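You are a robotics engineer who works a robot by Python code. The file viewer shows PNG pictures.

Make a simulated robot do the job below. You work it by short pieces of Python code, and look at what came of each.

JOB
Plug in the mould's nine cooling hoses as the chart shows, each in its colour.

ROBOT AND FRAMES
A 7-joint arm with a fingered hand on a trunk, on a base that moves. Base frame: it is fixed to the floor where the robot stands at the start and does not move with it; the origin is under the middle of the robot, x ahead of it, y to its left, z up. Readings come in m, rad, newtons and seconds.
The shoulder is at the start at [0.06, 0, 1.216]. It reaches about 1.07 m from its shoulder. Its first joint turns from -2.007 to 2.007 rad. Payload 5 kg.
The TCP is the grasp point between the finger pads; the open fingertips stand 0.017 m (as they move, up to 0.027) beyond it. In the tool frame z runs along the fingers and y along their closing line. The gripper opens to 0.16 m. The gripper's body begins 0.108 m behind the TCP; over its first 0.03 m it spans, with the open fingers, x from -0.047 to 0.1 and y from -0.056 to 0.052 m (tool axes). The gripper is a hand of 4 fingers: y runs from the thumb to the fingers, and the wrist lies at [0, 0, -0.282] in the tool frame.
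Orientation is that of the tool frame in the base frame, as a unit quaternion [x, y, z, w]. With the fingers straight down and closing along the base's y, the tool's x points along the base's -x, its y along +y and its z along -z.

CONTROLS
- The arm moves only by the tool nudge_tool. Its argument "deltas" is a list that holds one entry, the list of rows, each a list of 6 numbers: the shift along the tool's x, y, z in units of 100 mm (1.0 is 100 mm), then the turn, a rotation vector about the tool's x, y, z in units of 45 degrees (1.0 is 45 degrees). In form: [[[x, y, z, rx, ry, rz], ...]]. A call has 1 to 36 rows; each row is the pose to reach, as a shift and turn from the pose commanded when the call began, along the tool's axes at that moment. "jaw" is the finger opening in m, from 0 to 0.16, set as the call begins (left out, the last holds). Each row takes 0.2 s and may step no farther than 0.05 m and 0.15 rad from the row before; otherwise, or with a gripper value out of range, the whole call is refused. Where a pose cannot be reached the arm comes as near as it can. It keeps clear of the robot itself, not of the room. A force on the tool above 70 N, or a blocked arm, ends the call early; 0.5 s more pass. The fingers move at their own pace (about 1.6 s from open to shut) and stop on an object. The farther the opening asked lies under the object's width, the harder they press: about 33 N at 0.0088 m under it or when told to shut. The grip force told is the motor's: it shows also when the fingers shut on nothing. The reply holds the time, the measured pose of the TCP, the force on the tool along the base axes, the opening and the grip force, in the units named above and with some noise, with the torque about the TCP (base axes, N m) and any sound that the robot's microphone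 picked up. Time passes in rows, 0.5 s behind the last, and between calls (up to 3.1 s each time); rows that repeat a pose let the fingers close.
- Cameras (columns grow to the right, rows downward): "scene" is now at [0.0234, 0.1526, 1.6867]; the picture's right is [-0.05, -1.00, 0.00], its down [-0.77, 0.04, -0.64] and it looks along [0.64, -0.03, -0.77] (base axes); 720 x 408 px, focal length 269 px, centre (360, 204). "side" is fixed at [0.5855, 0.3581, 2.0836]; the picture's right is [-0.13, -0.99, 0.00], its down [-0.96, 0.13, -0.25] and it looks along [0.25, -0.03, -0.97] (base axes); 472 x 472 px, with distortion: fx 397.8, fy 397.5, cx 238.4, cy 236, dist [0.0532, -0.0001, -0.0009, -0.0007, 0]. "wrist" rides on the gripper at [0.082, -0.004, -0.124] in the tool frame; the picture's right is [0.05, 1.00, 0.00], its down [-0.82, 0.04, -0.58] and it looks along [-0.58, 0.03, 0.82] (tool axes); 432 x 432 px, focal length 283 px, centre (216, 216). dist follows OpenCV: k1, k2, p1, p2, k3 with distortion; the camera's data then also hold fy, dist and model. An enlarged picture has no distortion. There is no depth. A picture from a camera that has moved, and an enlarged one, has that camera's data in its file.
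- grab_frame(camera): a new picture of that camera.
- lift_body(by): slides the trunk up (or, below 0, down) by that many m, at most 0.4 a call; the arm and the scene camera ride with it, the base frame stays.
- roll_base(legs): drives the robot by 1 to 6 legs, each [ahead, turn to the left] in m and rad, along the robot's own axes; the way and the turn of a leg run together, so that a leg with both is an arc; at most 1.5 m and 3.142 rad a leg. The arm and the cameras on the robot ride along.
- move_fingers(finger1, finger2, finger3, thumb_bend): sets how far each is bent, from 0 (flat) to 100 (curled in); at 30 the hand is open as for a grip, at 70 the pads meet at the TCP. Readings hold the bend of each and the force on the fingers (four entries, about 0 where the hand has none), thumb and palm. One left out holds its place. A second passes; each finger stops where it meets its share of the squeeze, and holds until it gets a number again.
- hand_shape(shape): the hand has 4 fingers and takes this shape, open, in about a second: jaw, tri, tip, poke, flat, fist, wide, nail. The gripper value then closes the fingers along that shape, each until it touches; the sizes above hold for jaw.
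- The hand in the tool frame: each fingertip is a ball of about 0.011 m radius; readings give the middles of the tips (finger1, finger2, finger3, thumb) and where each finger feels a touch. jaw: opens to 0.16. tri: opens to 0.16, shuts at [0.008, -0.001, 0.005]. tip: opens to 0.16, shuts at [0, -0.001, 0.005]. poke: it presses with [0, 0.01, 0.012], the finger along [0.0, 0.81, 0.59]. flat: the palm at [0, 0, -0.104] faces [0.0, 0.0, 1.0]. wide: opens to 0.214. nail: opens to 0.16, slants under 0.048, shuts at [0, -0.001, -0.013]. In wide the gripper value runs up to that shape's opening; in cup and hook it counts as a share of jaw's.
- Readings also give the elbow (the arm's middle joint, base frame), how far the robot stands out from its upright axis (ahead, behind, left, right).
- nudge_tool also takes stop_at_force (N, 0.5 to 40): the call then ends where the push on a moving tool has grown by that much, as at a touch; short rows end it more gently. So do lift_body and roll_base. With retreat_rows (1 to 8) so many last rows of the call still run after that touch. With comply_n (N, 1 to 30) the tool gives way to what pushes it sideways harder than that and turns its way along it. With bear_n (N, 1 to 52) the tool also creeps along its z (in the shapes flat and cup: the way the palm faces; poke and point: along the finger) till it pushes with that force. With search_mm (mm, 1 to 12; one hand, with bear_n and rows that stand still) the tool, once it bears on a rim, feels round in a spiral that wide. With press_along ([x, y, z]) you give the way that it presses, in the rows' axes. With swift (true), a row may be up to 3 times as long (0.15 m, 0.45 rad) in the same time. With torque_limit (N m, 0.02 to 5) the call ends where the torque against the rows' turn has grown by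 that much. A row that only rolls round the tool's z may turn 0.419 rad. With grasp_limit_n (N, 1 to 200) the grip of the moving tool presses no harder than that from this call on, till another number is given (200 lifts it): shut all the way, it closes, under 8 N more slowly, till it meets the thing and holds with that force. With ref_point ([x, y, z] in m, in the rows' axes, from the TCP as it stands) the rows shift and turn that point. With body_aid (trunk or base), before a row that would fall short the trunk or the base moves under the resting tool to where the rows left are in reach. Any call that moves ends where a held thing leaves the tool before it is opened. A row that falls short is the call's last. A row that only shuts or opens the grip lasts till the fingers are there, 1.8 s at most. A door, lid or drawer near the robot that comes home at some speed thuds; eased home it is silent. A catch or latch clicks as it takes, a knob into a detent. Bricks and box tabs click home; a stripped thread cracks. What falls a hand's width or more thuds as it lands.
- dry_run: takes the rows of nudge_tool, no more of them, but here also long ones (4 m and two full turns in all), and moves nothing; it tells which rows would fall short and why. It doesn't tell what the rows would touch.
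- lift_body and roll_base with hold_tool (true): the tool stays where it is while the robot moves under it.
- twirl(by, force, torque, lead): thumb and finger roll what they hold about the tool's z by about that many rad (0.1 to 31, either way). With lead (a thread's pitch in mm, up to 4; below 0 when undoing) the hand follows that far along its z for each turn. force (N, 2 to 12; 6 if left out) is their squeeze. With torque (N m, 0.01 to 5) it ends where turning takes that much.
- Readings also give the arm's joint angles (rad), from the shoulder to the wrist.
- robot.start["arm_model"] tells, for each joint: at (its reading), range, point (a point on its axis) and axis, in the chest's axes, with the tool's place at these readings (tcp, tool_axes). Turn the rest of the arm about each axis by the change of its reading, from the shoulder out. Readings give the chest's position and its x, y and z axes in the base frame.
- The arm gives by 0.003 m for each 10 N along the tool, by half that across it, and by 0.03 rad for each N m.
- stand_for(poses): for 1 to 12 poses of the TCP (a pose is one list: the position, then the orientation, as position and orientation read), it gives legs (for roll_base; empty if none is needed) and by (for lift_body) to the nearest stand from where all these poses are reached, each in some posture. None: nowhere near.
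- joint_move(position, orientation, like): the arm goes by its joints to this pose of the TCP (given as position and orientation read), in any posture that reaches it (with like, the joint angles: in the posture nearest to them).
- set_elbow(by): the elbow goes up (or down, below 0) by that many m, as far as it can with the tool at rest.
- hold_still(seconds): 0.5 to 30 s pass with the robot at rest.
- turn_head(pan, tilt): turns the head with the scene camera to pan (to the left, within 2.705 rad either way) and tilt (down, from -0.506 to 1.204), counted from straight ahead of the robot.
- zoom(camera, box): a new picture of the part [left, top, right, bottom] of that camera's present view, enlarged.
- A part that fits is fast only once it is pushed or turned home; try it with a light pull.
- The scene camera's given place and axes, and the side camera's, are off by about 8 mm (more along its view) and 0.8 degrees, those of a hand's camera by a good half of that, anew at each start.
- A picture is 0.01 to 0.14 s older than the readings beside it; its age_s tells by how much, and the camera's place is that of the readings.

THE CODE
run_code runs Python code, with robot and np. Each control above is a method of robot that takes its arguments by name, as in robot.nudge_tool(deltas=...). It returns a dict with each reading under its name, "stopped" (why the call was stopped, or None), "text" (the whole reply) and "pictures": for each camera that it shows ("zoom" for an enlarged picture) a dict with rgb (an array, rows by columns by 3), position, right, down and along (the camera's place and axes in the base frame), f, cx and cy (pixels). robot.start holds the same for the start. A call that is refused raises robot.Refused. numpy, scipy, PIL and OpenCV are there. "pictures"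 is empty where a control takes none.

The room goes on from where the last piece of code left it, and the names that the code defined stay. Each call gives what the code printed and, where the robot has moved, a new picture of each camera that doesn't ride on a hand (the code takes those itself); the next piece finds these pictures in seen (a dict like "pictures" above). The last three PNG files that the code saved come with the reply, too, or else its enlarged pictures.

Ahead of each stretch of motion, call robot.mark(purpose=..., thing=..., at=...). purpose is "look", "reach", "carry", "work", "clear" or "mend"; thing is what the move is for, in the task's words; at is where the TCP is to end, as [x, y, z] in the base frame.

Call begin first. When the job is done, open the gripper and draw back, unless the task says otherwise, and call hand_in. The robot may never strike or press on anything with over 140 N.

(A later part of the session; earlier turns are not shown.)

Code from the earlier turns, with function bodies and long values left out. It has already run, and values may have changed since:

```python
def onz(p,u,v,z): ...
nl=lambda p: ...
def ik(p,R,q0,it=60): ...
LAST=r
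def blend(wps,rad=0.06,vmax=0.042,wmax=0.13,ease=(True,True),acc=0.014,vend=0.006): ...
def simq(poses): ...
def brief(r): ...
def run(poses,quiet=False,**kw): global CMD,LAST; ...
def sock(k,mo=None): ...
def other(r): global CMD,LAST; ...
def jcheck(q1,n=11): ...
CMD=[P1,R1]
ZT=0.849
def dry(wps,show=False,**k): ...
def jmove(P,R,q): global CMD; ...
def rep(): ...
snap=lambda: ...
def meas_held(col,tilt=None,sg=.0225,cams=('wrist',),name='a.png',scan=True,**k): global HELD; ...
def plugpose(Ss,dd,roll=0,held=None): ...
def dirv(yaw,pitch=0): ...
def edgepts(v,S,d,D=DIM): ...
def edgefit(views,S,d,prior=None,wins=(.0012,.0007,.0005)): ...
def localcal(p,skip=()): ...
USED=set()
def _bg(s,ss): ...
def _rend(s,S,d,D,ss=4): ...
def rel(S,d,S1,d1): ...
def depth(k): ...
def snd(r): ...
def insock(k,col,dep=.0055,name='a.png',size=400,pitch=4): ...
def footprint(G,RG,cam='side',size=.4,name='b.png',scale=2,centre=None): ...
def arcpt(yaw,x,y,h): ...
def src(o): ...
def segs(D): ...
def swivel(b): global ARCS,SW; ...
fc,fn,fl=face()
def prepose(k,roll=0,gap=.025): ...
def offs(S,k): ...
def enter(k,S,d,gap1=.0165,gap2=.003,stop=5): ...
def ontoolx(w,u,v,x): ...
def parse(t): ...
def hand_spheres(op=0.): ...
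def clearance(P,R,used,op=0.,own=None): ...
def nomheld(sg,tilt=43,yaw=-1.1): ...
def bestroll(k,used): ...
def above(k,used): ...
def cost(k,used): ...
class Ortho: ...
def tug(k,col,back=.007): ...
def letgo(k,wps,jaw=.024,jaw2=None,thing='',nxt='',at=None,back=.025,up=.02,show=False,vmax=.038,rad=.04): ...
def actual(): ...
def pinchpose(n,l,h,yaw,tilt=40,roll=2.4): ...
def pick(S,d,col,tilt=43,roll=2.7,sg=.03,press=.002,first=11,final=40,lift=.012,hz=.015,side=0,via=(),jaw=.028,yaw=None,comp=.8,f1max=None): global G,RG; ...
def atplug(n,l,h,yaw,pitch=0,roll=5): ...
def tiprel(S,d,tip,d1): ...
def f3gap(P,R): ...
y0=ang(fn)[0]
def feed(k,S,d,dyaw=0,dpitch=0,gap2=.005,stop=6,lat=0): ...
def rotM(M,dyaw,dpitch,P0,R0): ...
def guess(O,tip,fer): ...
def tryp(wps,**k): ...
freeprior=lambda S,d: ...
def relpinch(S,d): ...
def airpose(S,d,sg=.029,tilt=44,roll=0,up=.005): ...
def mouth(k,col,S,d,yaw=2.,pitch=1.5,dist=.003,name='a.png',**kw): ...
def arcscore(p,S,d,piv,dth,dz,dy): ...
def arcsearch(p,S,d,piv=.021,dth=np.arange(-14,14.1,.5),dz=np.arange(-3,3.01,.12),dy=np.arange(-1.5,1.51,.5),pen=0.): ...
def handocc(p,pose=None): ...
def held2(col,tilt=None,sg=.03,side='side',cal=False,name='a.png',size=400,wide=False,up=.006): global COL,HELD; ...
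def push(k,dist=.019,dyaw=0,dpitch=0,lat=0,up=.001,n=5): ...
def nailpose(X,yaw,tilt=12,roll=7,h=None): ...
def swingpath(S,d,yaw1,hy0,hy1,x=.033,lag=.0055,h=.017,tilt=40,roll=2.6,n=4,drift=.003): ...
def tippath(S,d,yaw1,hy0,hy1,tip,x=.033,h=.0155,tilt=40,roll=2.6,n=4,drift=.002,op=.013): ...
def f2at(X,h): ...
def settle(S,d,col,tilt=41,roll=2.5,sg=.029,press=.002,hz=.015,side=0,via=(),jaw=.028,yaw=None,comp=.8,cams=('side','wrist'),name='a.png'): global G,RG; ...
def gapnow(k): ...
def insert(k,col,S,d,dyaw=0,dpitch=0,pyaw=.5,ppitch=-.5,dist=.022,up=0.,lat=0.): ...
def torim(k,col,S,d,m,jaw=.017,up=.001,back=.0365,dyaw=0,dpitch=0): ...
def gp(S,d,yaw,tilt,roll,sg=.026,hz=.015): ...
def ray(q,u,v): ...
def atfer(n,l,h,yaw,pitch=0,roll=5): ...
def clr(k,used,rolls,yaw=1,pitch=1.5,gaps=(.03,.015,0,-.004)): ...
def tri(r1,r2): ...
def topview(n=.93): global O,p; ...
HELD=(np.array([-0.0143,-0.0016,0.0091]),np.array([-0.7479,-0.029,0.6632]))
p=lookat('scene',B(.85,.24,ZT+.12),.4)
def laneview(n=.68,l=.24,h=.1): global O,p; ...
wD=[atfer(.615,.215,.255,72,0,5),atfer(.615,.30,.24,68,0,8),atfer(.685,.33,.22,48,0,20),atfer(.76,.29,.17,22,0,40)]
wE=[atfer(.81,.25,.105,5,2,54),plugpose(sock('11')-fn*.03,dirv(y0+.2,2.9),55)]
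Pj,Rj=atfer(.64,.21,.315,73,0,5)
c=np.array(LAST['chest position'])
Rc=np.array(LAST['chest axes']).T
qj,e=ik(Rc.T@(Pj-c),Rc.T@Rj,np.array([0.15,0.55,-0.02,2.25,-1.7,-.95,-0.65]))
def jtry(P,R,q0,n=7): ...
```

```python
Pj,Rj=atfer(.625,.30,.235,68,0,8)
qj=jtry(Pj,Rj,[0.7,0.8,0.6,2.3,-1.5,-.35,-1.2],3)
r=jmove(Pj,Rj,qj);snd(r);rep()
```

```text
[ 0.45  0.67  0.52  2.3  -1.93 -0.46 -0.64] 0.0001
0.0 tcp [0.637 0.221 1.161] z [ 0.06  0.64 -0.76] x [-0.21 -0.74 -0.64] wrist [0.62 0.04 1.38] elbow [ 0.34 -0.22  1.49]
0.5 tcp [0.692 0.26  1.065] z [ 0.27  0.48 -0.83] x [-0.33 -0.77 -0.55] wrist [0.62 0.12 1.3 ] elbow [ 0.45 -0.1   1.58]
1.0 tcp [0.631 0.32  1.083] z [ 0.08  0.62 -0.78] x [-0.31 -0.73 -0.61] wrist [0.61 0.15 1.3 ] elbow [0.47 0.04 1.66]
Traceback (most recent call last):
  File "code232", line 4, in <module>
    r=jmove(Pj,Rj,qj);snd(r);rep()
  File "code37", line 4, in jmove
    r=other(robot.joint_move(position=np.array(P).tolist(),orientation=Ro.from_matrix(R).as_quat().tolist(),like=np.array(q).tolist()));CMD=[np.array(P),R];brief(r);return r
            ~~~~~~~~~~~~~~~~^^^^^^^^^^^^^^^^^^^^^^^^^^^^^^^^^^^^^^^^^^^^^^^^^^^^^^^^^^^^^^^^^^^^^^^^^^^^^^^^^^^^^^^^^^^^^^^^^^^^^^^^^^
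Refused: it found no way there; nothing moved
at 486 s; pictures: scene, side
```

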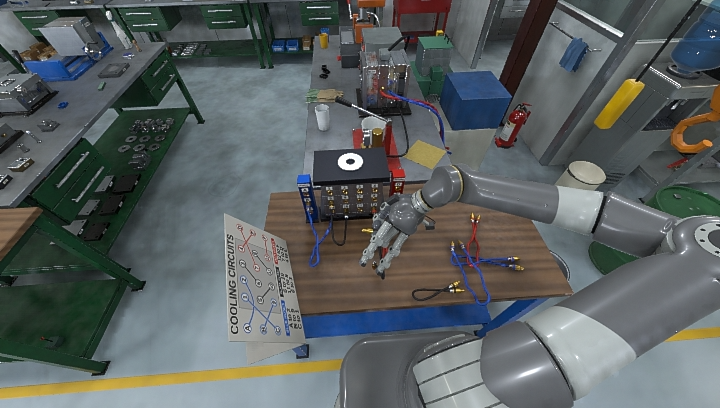

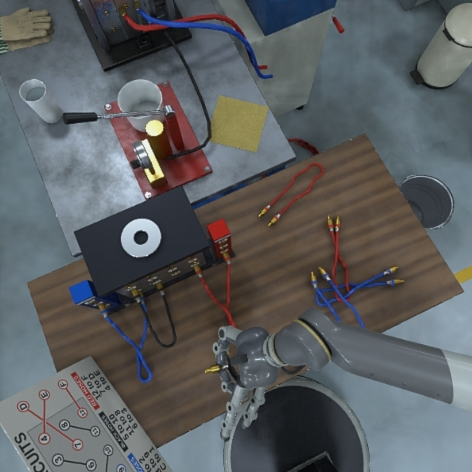

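```python
laneview(.66,.28)
```

```text
at 486 s; pictures: a.png, b.png, c.png
```

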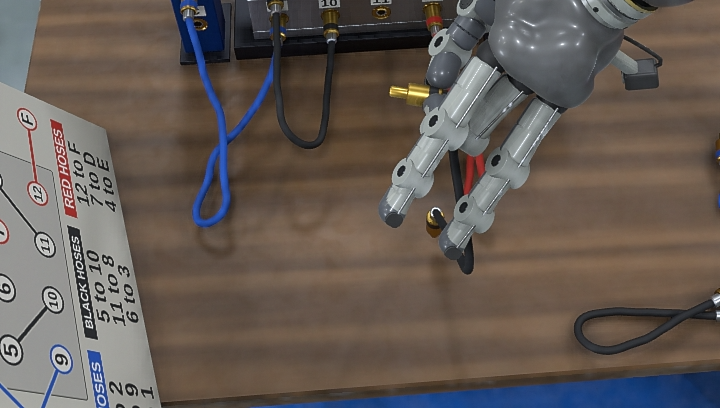

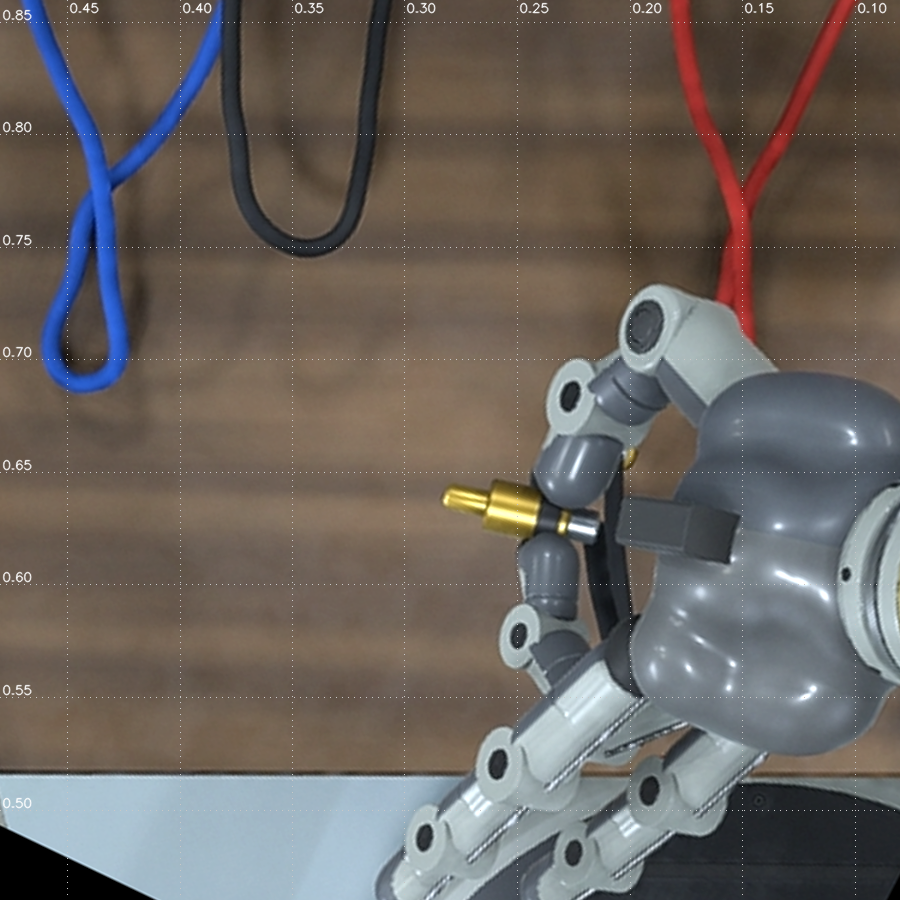

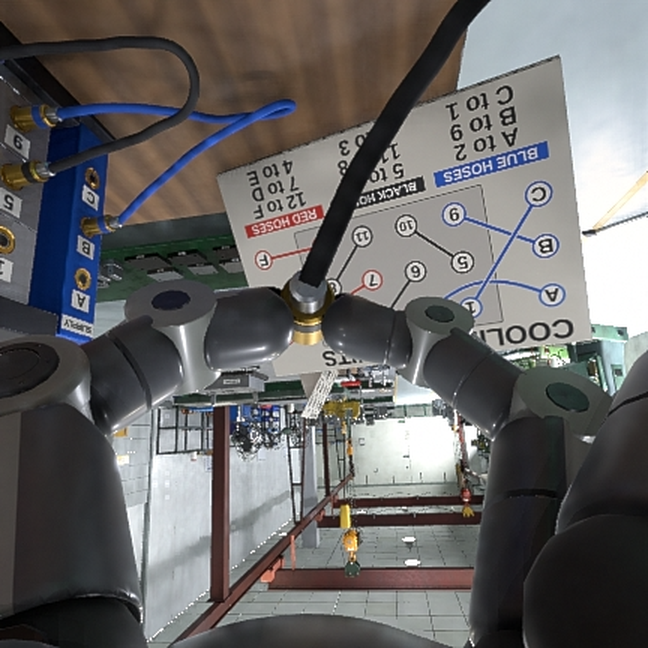

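```python
def simend(wps,**k):
    ps=blend([tuple(CMD)]+wps,**k);Q=simq(ps);return Q
for yw in (40,50,60):
  for pit in (5,12,20):
    wps=[atfer(.605,.215,.255,70,0,5),atfer(.61,.29,.225,62,pit*.5,5),atfer(.65,.31,.14,yw,pit,5),atfer(.69,.28,.04,25,0,3)]
    Q=simend(wps,rad=.03,vmax=.02,wmax=.09);print(yw,pit,len(Q),'min|q6| %.2f'%np.abs(Q[:,5]).min(),'maxq4 %.2f'%Q[:,3].max(),Q[-1].round(2))
```

```text
40 5 19 min|q6| 0.12 maxq4 2.42 [ 0.17  1.18  0.31  2.17  0.02 -0.82 -1.81  0.  ]
40 12 19 min|q6| 0.18 maxq4 2.43 [ 0.26  1.21  0.39  2.17  0.07 -0.8  -1.95  0.  ]
40 20 19 min|q6| 0.16 maxq4 2.44 [ 0.36  1.25  0.47  2.17  0.13 -0.79 -2.11  0.  ]
50 5 19 min|q6| 0.05 maxq4 2.41 [ 0.17  1.18  0.32  2.17  0.02 -0.82 -1.82  0.  ]
50 12 19 min|q6| 0.12 maxq4 2.42 [ 0.26  1.21  0.39  2.17  0.07 -0.8  -1.95  0.  ]
50 20 19 min|q6| 0.16 maxq4 2.42 [ 0.35  1.25  0.47  2.17  0.13 -0.79 -2.1   0.  ]
60 5 20 min|q6| 0.05 maxq4 2.41 [ 0.18  1.18  0.32  2.17  0.02 -0.82 -1.83  0.  ]
60 12 20 min|q6| 0.05 maxq4 2.42 [ 0.26  1.21  0.39  2.17  0.07 -0.8  -1.96  0.  ]
60 20 21 min|q6| 0.03 maxq4 2.42 [ 0.35  1.25  0.47  2.17  0.13 -0.79 -2.1   0.  ]
at 486 s; pictures: none, as the robot has not moved
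```

```python
wps=[atfer(.605,.215,.255,70,0,5),atfer(.61,.29,.225,62,2,5),atfer(.65,.305,.14,50,5,5),atfer(.675,.295,.085,35,2,5)]
r=run(dry(wps,rad=.03,vmax=.016,wmax=.08,acc=.004,show=True));rep()
```

```text
21 rows
[[ 1.35  1.25  1.41  2.27 -1.06  0.85 -2.59  0.  ]
 [ 1.32  1.23  1.31  2.34 -1.14  0.7  -2.45  0.  ]
 [ 1.2   1.17  1.2   2.39 -1.23  0.48 -2.17  0.  ]
 [ 0.94  0.98  0.97  2.41 -1.38  0.07 -1.64  0.  ]
 [ 0.54  0.86  0.58  2.38 -0.91 -0.37 -1.7   0.  ]
 [ 0.4   0.95  0.45  2.32 -0.63 -0.55 -1.79  0.  ]
 [ 0.3   1.04  0.38  2.27 -0.35 -0.67 -1.82  0.  ]]
t 490.7 nl [0.6887 0.3081 0.9334] err [-2.0466 -0.035   0.0845] F [ 0.2 -0.7  0.4] T [0.01 0.01 0.03] gap 0.1259 grip 25.8 q [ 0.26  1.09  0.36  2.24 -0.23 -0.72 -1.83]  
 pinch z 0.9425 ff [0.1, 26.1, 0.1, 0.1, 26.2, 0.1] touch [None, [0.0024, 0.0056, -0.002], None, [0.003, -0.0109, -0.0021]] tips [[28.9, 119.0, -10.1], [-0.5, 12.5, -10.5], [-30.2, 123.4, -13.7], [-0.6, -18.6, -14.0]]
at 491 s; pictures: scene, side
```

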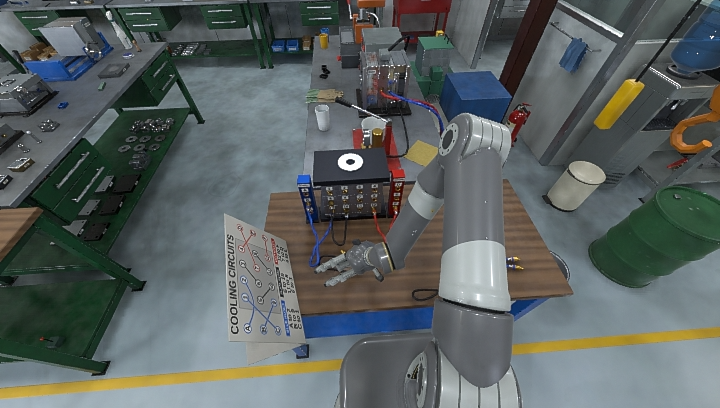

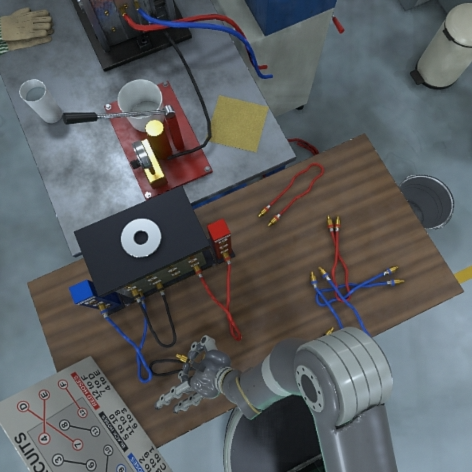

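```python
laneview(.64,.28,.03)
```

```text
at 491 s; pictures: a.png, b.png, c.png
```

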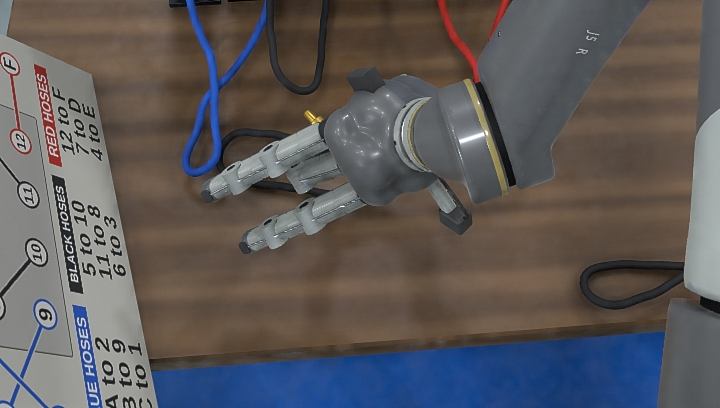

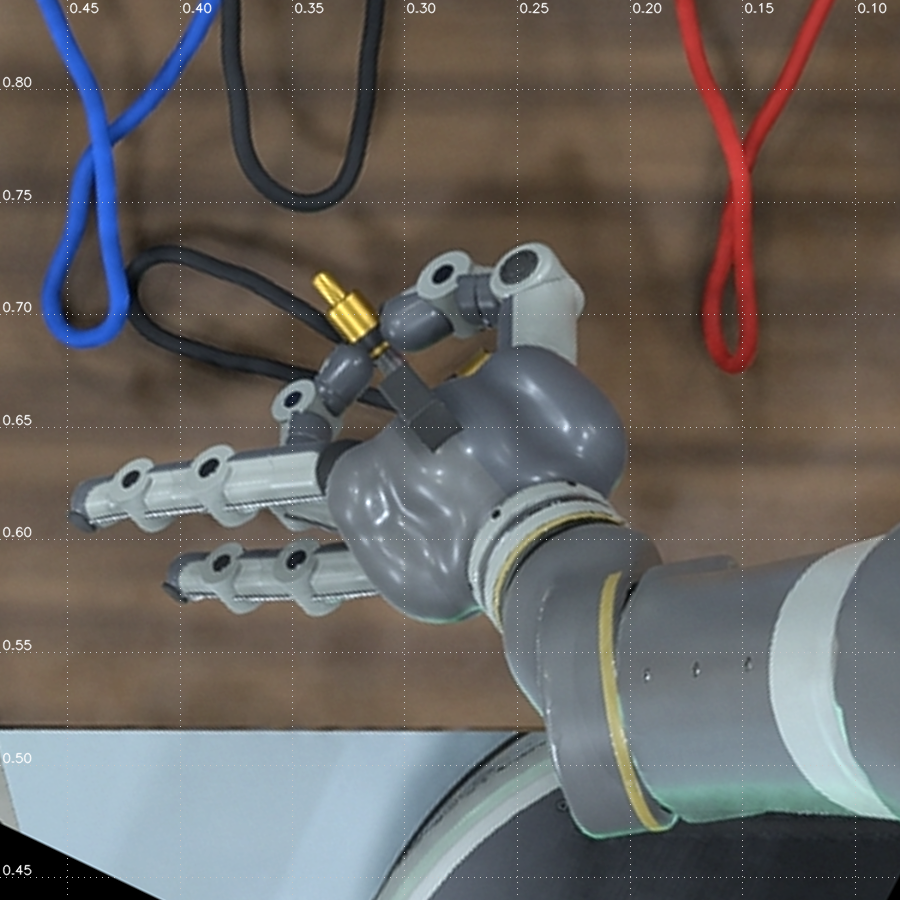

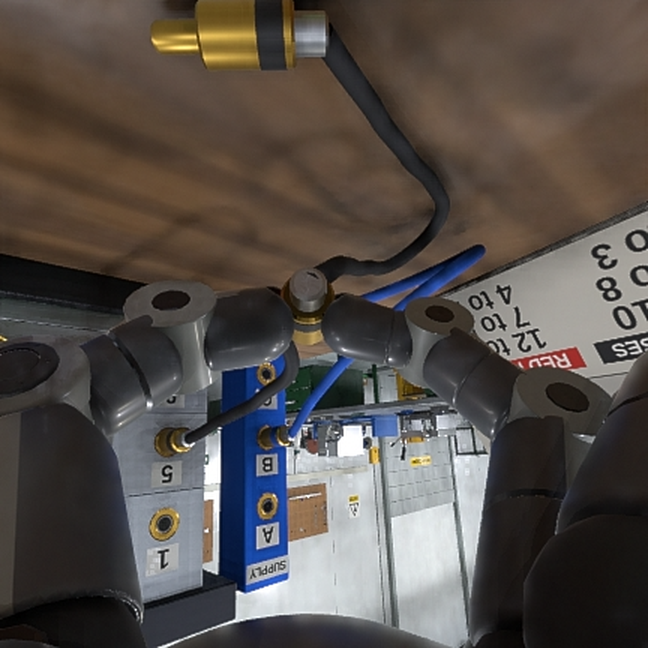

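```python
for yw,pit in ((45,8),(55,8),(40,15)):
    wF=[atfer(.665,.285,.19,yw*.9,pit*.6,8),atfer(.662,.275,.283,yw,pit,10),atfer(.70,.26,.25,yw*.8,pit,15),atfer(.745,.24,.215,25,pit*.6,22),atfer(.785,.228,.15,10,2,30)]
    Q=simend(wF,rad=.015,vmax=.016,wmax=.09);print(yw,pit,len(Q),'max q6 %.2f'%Q[:,5].max(),'maxq4 %.2f'%Q[:,3].max(),Q[-1].round(2))
```

```text
45 8 26 max q6 -0.17 maxq4 2.41 [ 0.76  1.18  0.69  2.05 -0.7  -0.35 -1.33  0.  ]
55 8 26 max q6 0.34 maxq4 2.33 [ 0.76  1.17  0.68  2.05 -0.71 -0.36 -1.31  0.  ]
40 15 26 max q6 -0.38 maxq4 2.48 [ 0.72  1.14  0.64  2.05 -0.76 -0.39 -1.22  0.  ]
at 491 s; pictures: none, as the robot has not moved
```

```python
yw,pit=41,14
wF=[atfer(.665,.285,.19,yw*.9,pit*.6,8),atfer(.662,.275,.283,yw,pit,8),atfer(.70,.26,.25,yw*.8,pit,10),atfer(.745,.24,.215,22,pit*.6,15),atfer(.785,.228,.15,8,2,25)]
ps=tryp(wF+[atfer(.83,.235,.09,2,2,54),plugpose(sock('11')+fn*.012,dirv(y0+.2,2.9),55)],rad=.015,vmax=.03,wmax=.13)
r=run(dry(wF,rad=.015,vmax=.016,wmax=.09,acc=.004));rep()
```

```text
22 every row is in reach
[[ 0.28  1.06  0.38  2.26 -0.25 -0.72 -1.82  0.  ]
 [ 0.4   0.95  0.44  2.35 -0.36 -0.69 -1.77  0.  ]
 [ 0.54  0.84  0.54  2.43 -0.51 -0.64 -1.69  0.  ]
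 [ 0.7   0.72  0.67  2.48 -0.72 -0.58 -1.56  0.  ]
 [ 0.72  0.75  0.67  2.44 -0.69 -0.6  -1.54  0.  ]
 [ 0.66  0.84  0.62  2.33 -0.57 -0.56 -1.53  0.  ]
 [ 0.63  0.96  0.59  2.2  -0.5  -0.5  -1.46  0.  ]
 [ 0.68  1.13  0.62  2.06 -0.52 -0.44 -1.38  0.  ]
 [ 0.92  1.48  0.83  1.9  -0.92 -0.25 -1.27  0.  ]
 [ 1.2   2.06  1.17  1.7  -1.31  0.26 -1.52  0.  ]
 [ 1.1   2.18  1.31  1.51 -1.27  0.35 -1.68  0.  ]]
t 496.8 nl [0.8032 0.2339 0.999 ] err [-1.7266  0.9673  0.0224] F [-0.   0.5 -1. ] T [-0.02 -0.02 -0.02] gap 0.1259 grip 26.3 q [ 0.63  1.07  0.59  2.09 -0.48 -0.46 -1.38]  
 pinch z 1.0062 ff [0.0, 26.0, 0.0, 0.0, 26.3, 0.0] touch [None, [0.0029, 0.0059, -0.002], None, [0.0028, -0.0111, -0.0019]] tips [[28.9, 119.0, -10.1], [-0.5, 12.5, -10.5], [-30.2, 123.4, -13.7], [-0.6, -18.6, -14.0]]
at 497 s; pictures: scene, side
```

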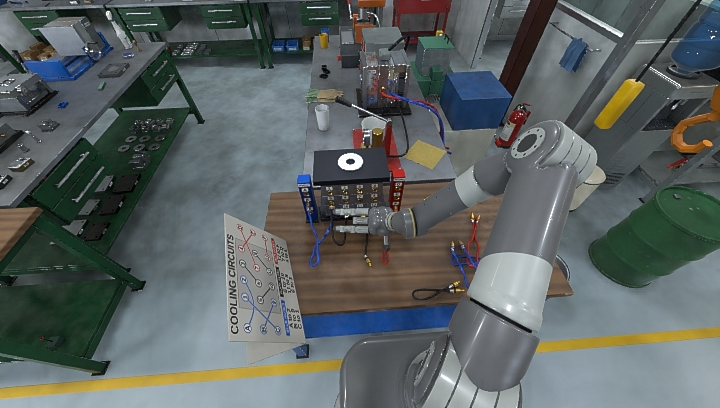

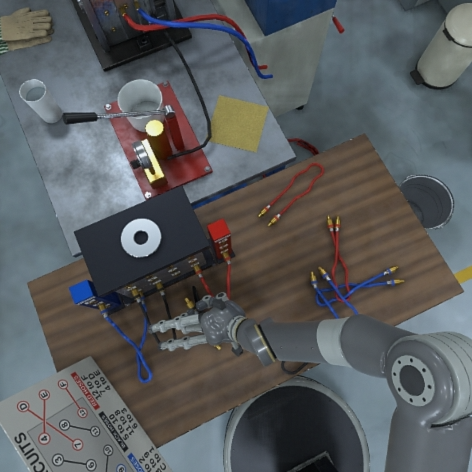

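```python
laneview(.74,.27,.04)
```

```text
at 497 s; pictures: a.png, b.png, c.png
```

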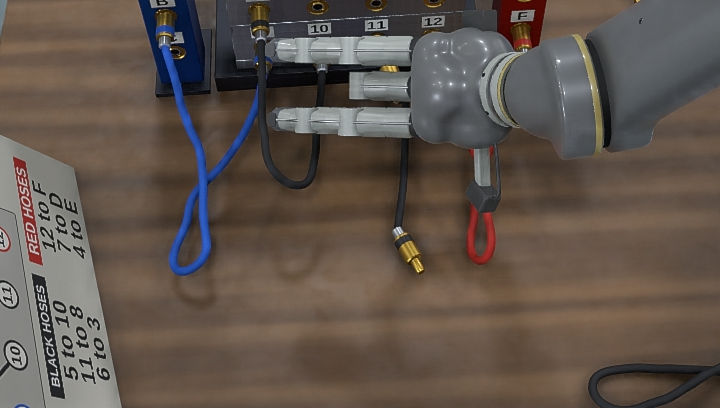

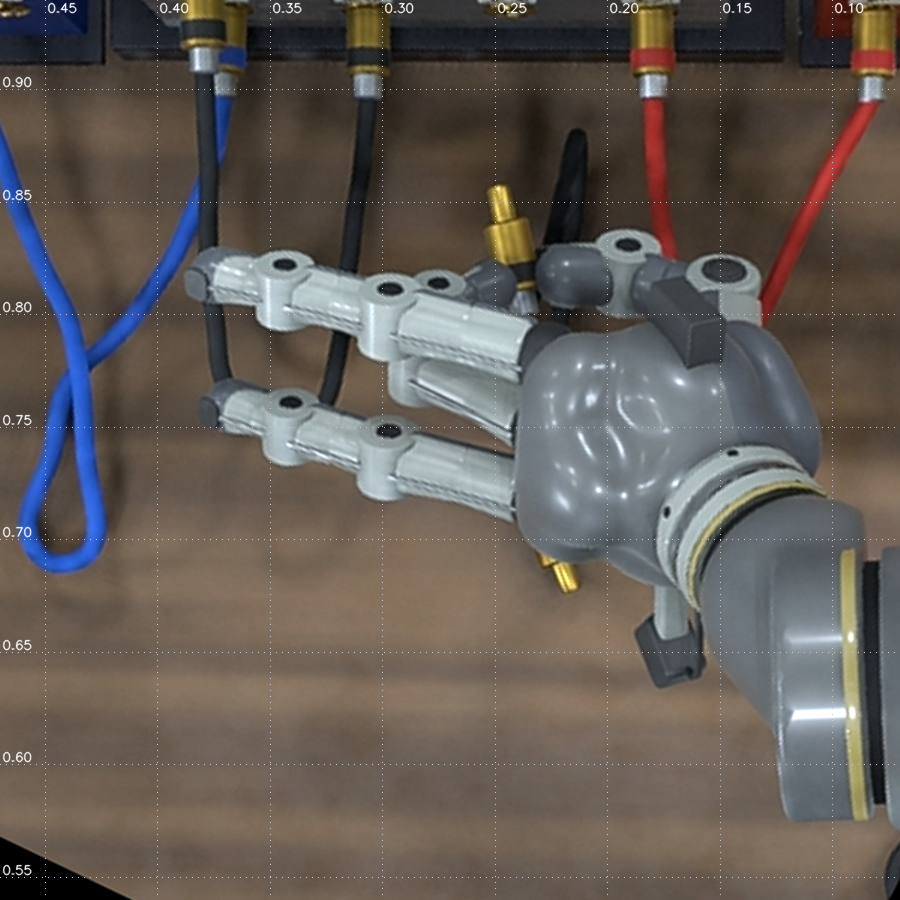

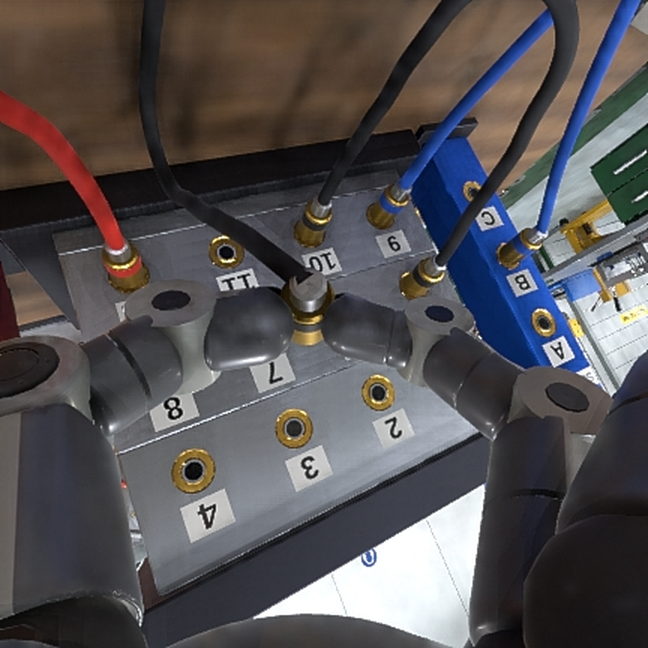

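```python
S,d,im=held2('k',tilt=32,sg=.023,up=.009,wide=True,cal=True,size=450,name='c.png');print(HELD)
print(nl(np.array(LAST['elbow'])),LAST['chest position'])
for pit in (1,3):
    clr('11',USED,(50,55,60),yaw=.2,pitch=pit,gaps=(.03,.015,.006))
P,R=plugpose(sock('11')-fn*.006,dirv(y0+.2,2.9),55);print(f3gap(P,R))
```

```text
sockets 5 [0.8 0.6] [0.1 0.1]
plug [0.8218 0.235  0.9992] (10.9, 5.3) (31.5, -4.0, 0.3, -0.5, 'alt', 18.6) (34.0, 0.0, 0.1, 0.2) | back 25.3 up 9.5, y -1.4, tilt 35.2 yaw -1.3
(array([-0.0158, -0.0019,  0.0103]), array([-0.8173, -0.0229,  0.5758]))
[ 0.5238 -0.0561  1.5313] [0.115, 0.1821, 1.3747]
11 50 [(0.8, 'th-12'), (18.7, 'th-base'), (28.7, 'th-bench'), (36.5, 'f1-5')]
11 55 [(5.8, 'th-12'), (16.8, 'th-base'), (22.3, 'th-bench'), (39.0, 'f3-top')]
11 60 [(10.9, 'th-12'), (15.2, 'th-base'), (16.2, 'th-bench'), (33.1, 'palm-F')]
11 50 [(2.0, 'th-12'), (17.5, 'th-base'), (27.0, 'th-bench'), (36.9, 'f1-5')]
11 55 [(7.0, 'th-12'), (15.6, 'th-base'), (20.7, 'th-bench'), (39.9, 'f3-top')]
11 60 [(12.1, 'th-12'), (14.0, 'th-base'), (14.5, 'th-bench'), (32.5, 'palm-F')]
0.007262235608980681
at 497 s; pictures: c.png
```

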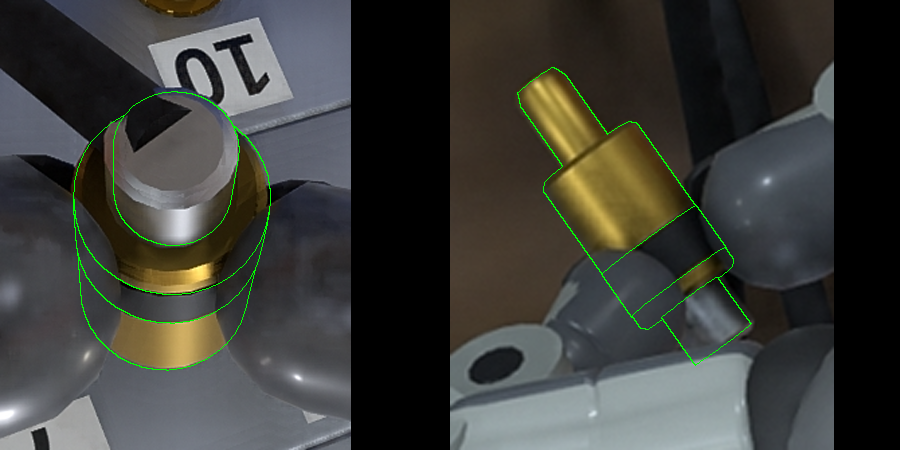

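```python
r=other(robot.set_elbow(by=.06));brief(r);print(nl(np.array(r['elbow'])),r['chest position'])
wG=[atfer(.80,.262,.145,6,2,32),atfer(.822,.258,.118,4,2,42),atfer(.835,.222,.108,2,2,48),atfer(.843,.228,.082,1,2,56)]
ps=tryp(wG+[plugpose(sock('11')+fn*.012,dirv(y0+.2,2.9),58)],rad=.01,vmax=.02,wmax=.1)
```

```text
t 498.6 nl [0.8035 0.2344 0.9982] err [-1.446   1.507  -0.7776] F [ 0.3  0.9 -0.5] T [-0.02  0.01  0.01] gap 0.1259 grip 26.0 q [ 0.12  0.93  0.05  2.09 -0.66 -0.83 -0.65]  
[0.5549 0.0931 1.5746] [0.1154, 0.1843, 1.3756]
11 every row is in reach
[[ 0.12  0.94  0.07  2.07 -0.66 -0.81 -0.6   0.  ]
 [ 0.19  1.03  0.15  1.98 -0.74 -0.82 -0.44  0.  ]
 [ 0.31  1.16  0.19  1.85 -0.89 -0.89 -0.28  0.  ]
 [ 0.4   1.28  0.22  1.73 -1.01 -0.99 -0.12  0.  ]
 [ 0.4   1.39  0.25  1.57 -1.06 -1.01 -0.02  0.  ]
 [ 0.37  1.45  0.26  1.45 -1.08 -1.    0.05  0.  ]]
at 499 s; pictures: scene, side
```

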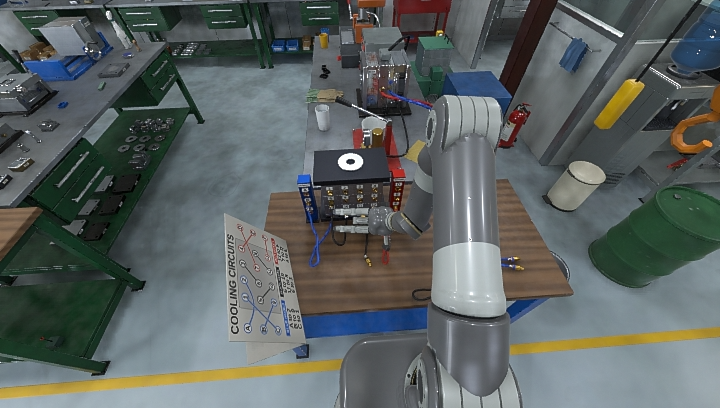

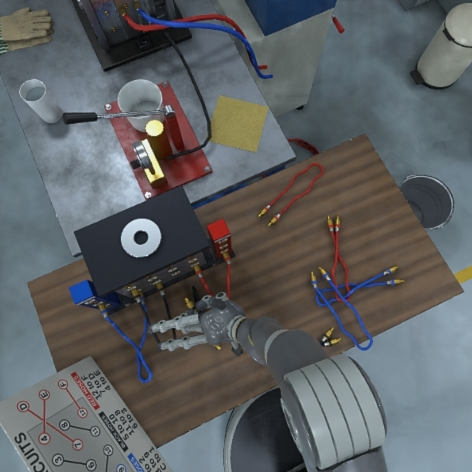

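```python
r=run(dry(wG[:2],rad=.01,vmax=.01,wmax=.07,acc=.003));laneview(.80,.27,.04)
```

```text
t 500.5 nl [0.8379 0.2604 0.968 ] err [-2.0529 -0.3493 -0.0978] F [-1.1 -0.4  0.5] T [0.02 0.02 0.03] gap 0.1259 grip 26.1 q [ 0.26  1.12  0.19  1.89 -0.84 -0.86 -0.34]
at 501 s; pictures: scene, side, a.png, b.png, c.png
```

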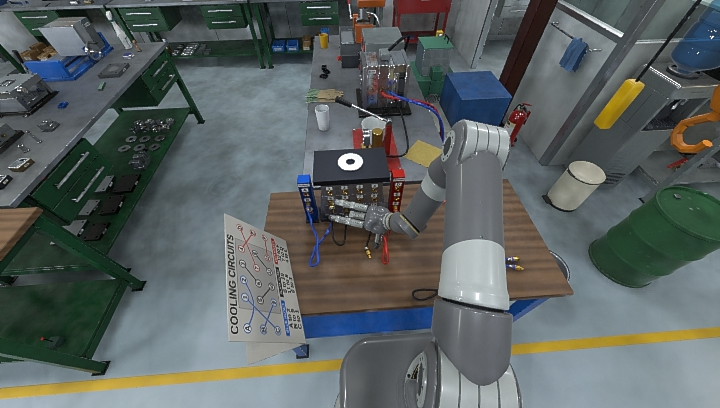

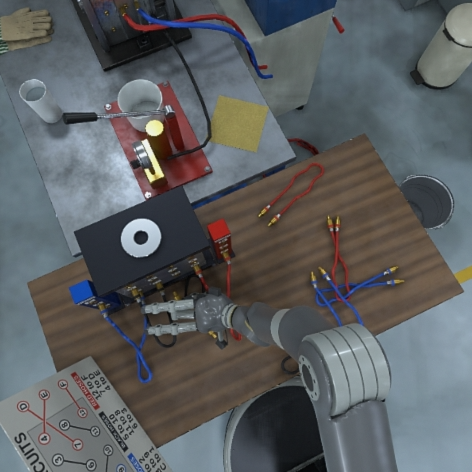

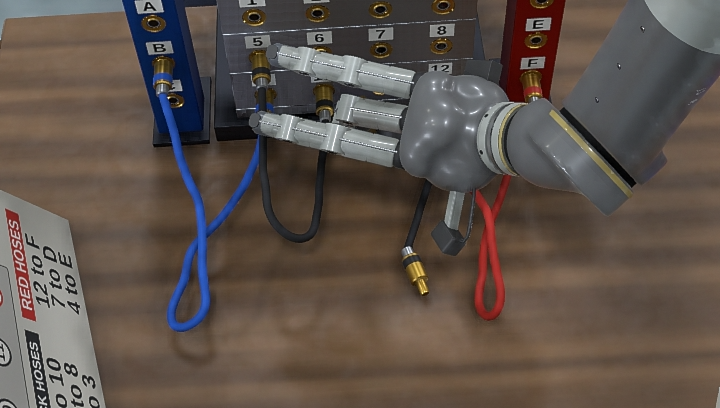

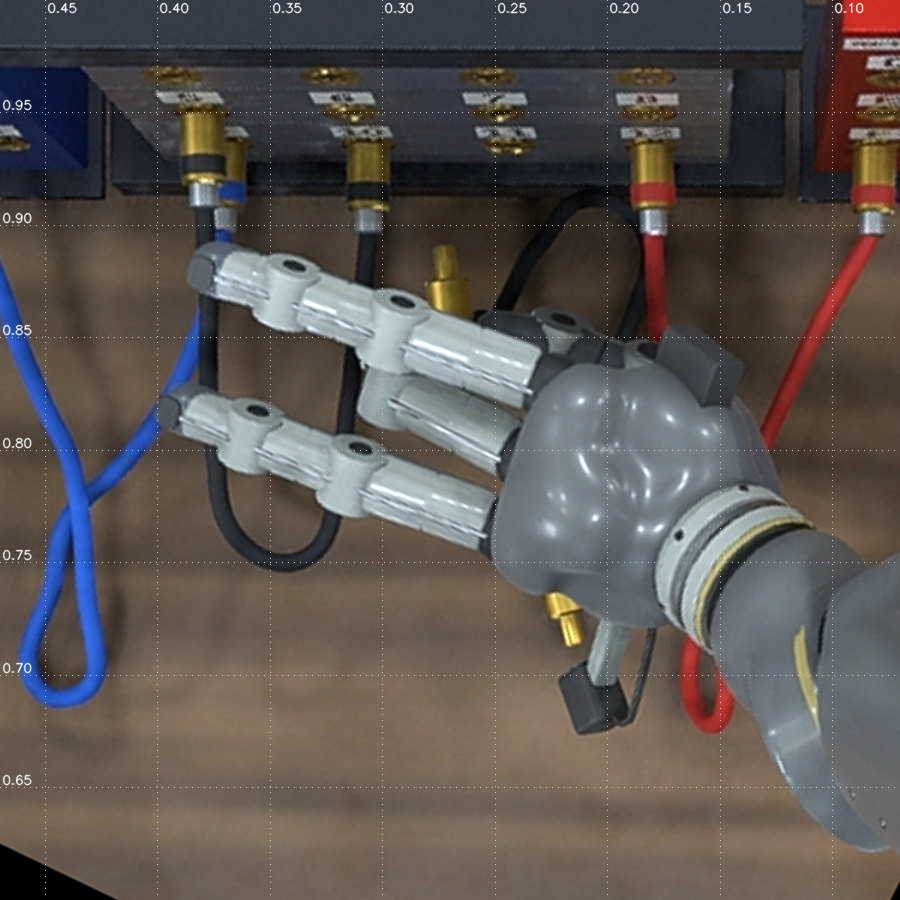

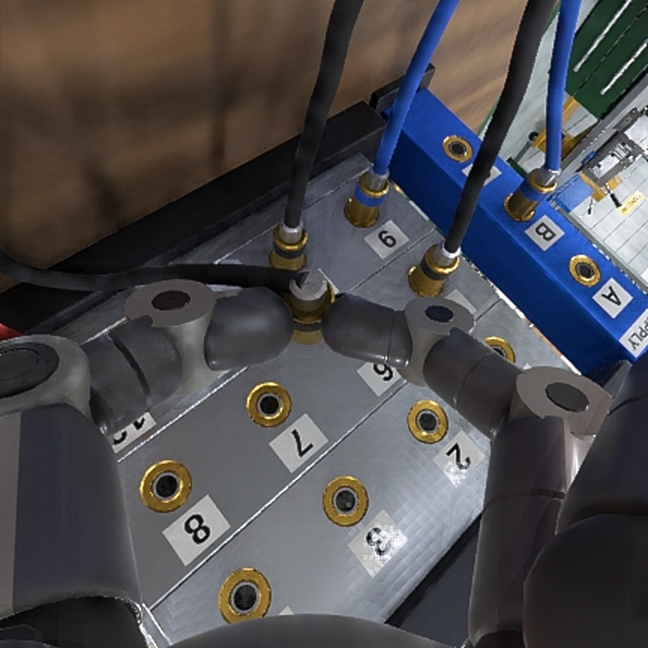

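```python
wH=[atfer(.775,.25,.19,10,6,25),atfer(.715,.24,.288,20,12,10),atfer(.722,.275,.262,22,12,12),atfer(.735,.315,.245,22,10,15)]
Q=simend(wH,rad=.012,vmax=.014,wmax=.08);print(Q[::4].round(2))
r=run(dry(wH,rad=.012,vmax=.014,wmax=.08,acc=.004))
```

```text
[[ 0.24  1.08  0.18  1.93 -0.79 -0.85 -0.4   0.  ]
 [ 0.14  0.89  0.11  2.12 -0.64 -0.82 -0.6   0.  ]
 [ 0.06  0.72  0.05  2.27 -0.54 -0.81 -0.76  0.  ]
 [ 0.    0.56  0.01  2.41 -0.5  -0.81 -0.89  0.  ]
 [-0.05  0.52 -0.    2.44 -0.46 -0.81 -0.96  0.  ]
 [-0.09  0.61  0.05  2.35 -0.44 -0.78 -0.93  0.  ]]
t 505.5 nl [0.7494 0.3225 1.0962] err [-1.5627 -0.6544 -0.6763] F [ 0.1  0.3 -1.4] T [ 0.02 -0.02 -0.02] gap 0.1259 grip 26.0 q [-0.09  0.63  0.06  2.34 -0.44 -0.77 -0.93]
at 506 s; pictures: scene, side
```

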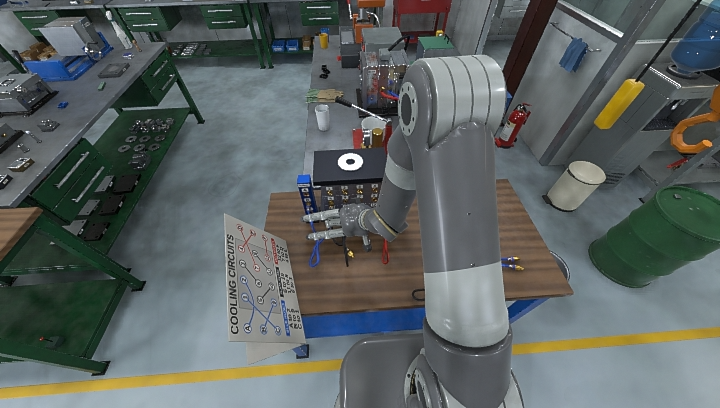

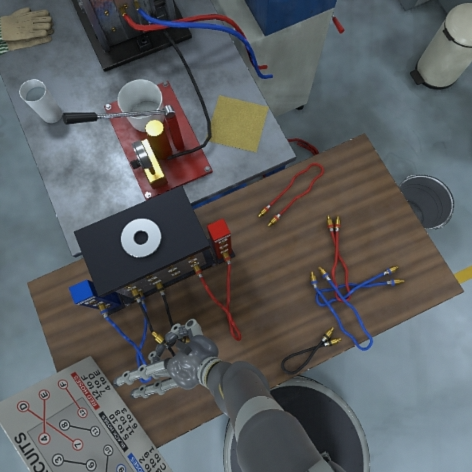

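```python
laneview(.74,.28,.08)
```

```text
at 509 s; pictures: a.png, b.png, c.png
```

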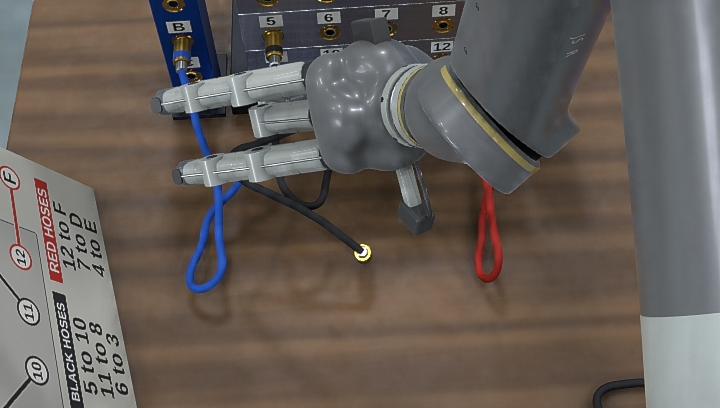

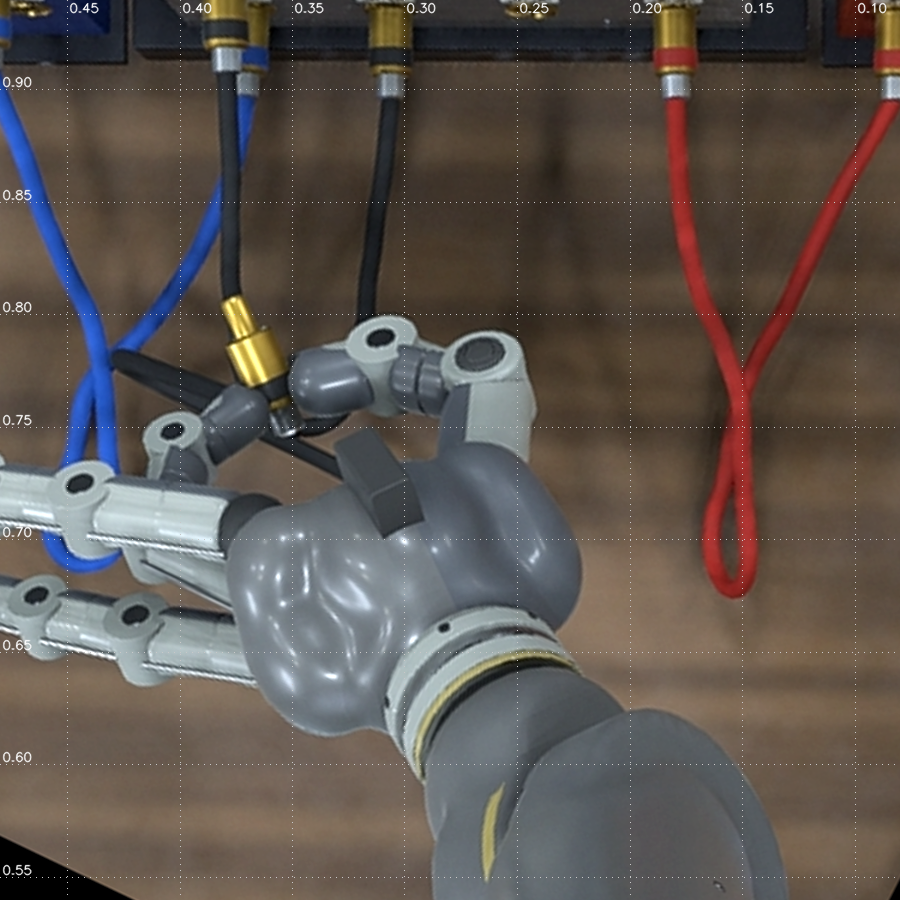

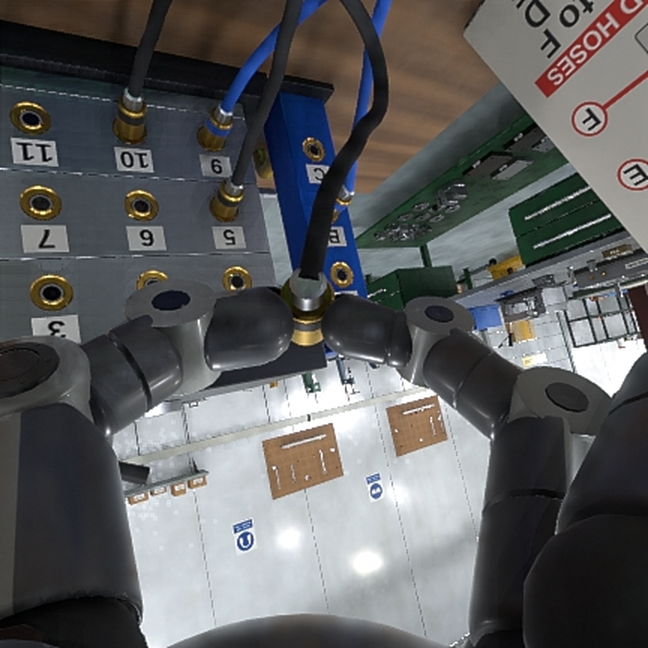

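```python
laneview(.74,.28,.08)
print([tuple(nl(onz(p,363,253,ZT+h)).round(3)[:2].tolist())+(h,) for h in (0,.03,.05)])
```

```text
[(0.729, 0.28, 0), (0.713, 0.28, 0.03), (0.702, 0.28, 0.05)]
at 509 s; pictures: a.png, b.png, c.png
```

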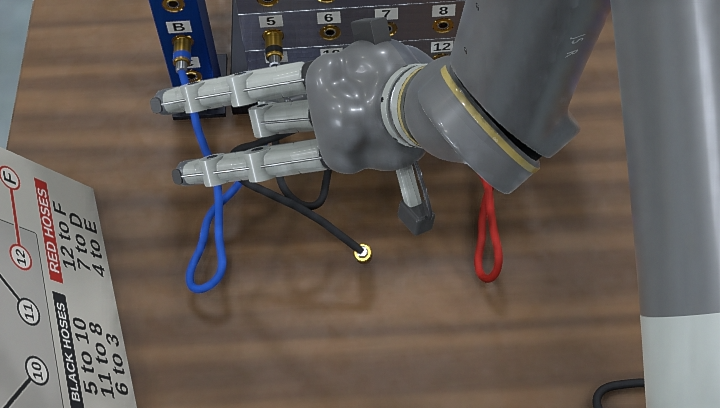

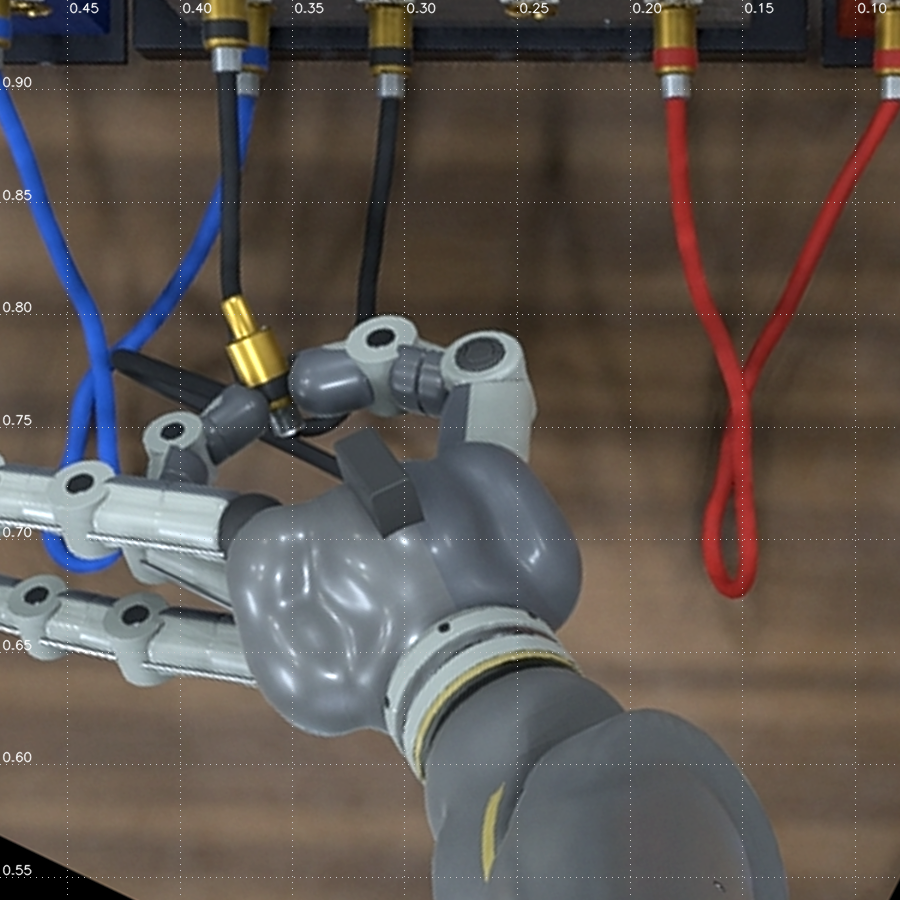

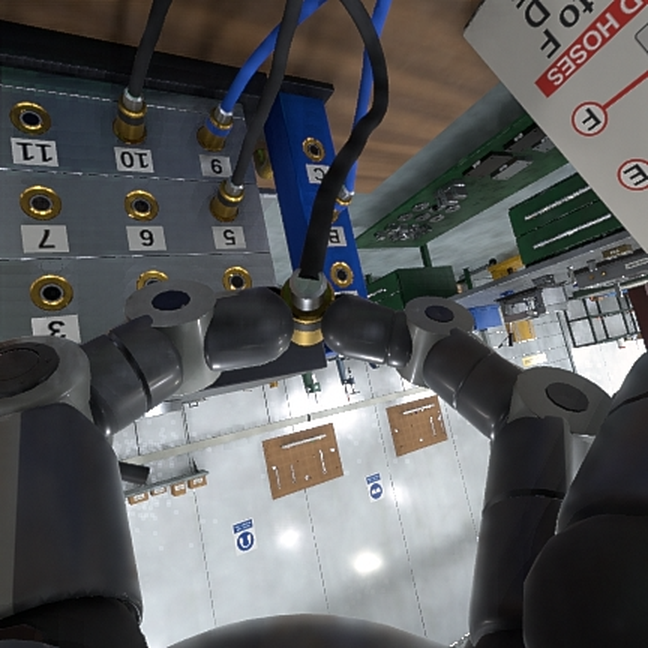

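```python
wH=[atfer(.72,.30,.285,22,12,12),atfer(.69,.28,.292,24,13,10),atfer(.695,.278,.27,24,13,10),atfer(.735,.283,.243,20,10,15),atfer(.77,.28,.195,14,6,25)]
Q=simend(wH,rad=.01,vmax=.009,wmax=.08);print(Q[::5].round(2))
r=run(dry(wH,rad=.01,vmax=.009,wmax=.08,acc=.002))
```

```text
[[-0.1   0.6   0.06  2.35 -0.43 -0.77 -0.93  0.  ]
 [-0.1   0.49  0.04  2.44 -0.41 -0.77 -0.97  0.  ]
 [-0.09  0.48  0.01  2.51 -0.39 -0.86 -1.02  0.  ]
 [-0.06  0.59  0.03  2.4  -0.43 -0.83 -0.95  0.  ]
 [ 0.01  0.71  0.07  2.28 -0.53 -0.79 -0.81  0.  ]]
t 514.3 nl [0.7851 0.2866 1.0446] err [-2.0007  0.7224 -1.2956] F [0.5 0.9 0.3] T [ 0.01 -0.   -0.01] gap 0.1259 grip 26.5 q [ 0.08  0.81  0.12  2.18 -0.63 -0.78 -0.7 ]
at 514 s; pictures: scene, side
```

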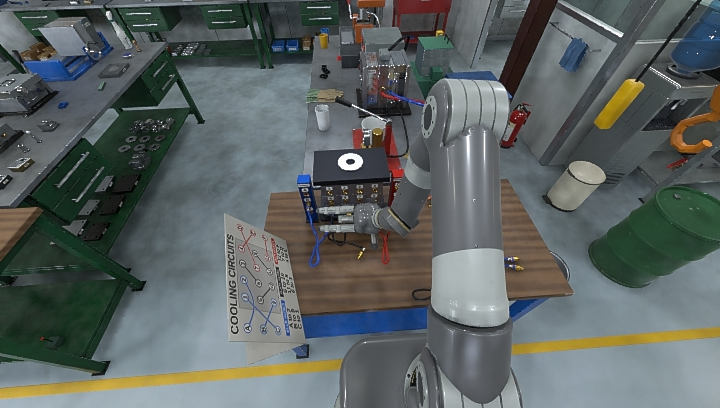

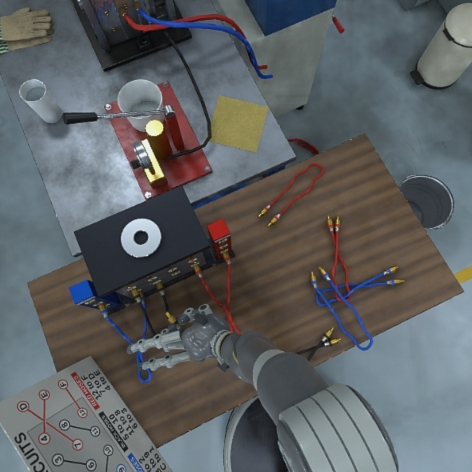

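```python
laneview(.74,.28,.06)
```

```text
at 514 s; pictures: a.png, b.png, c.png
```

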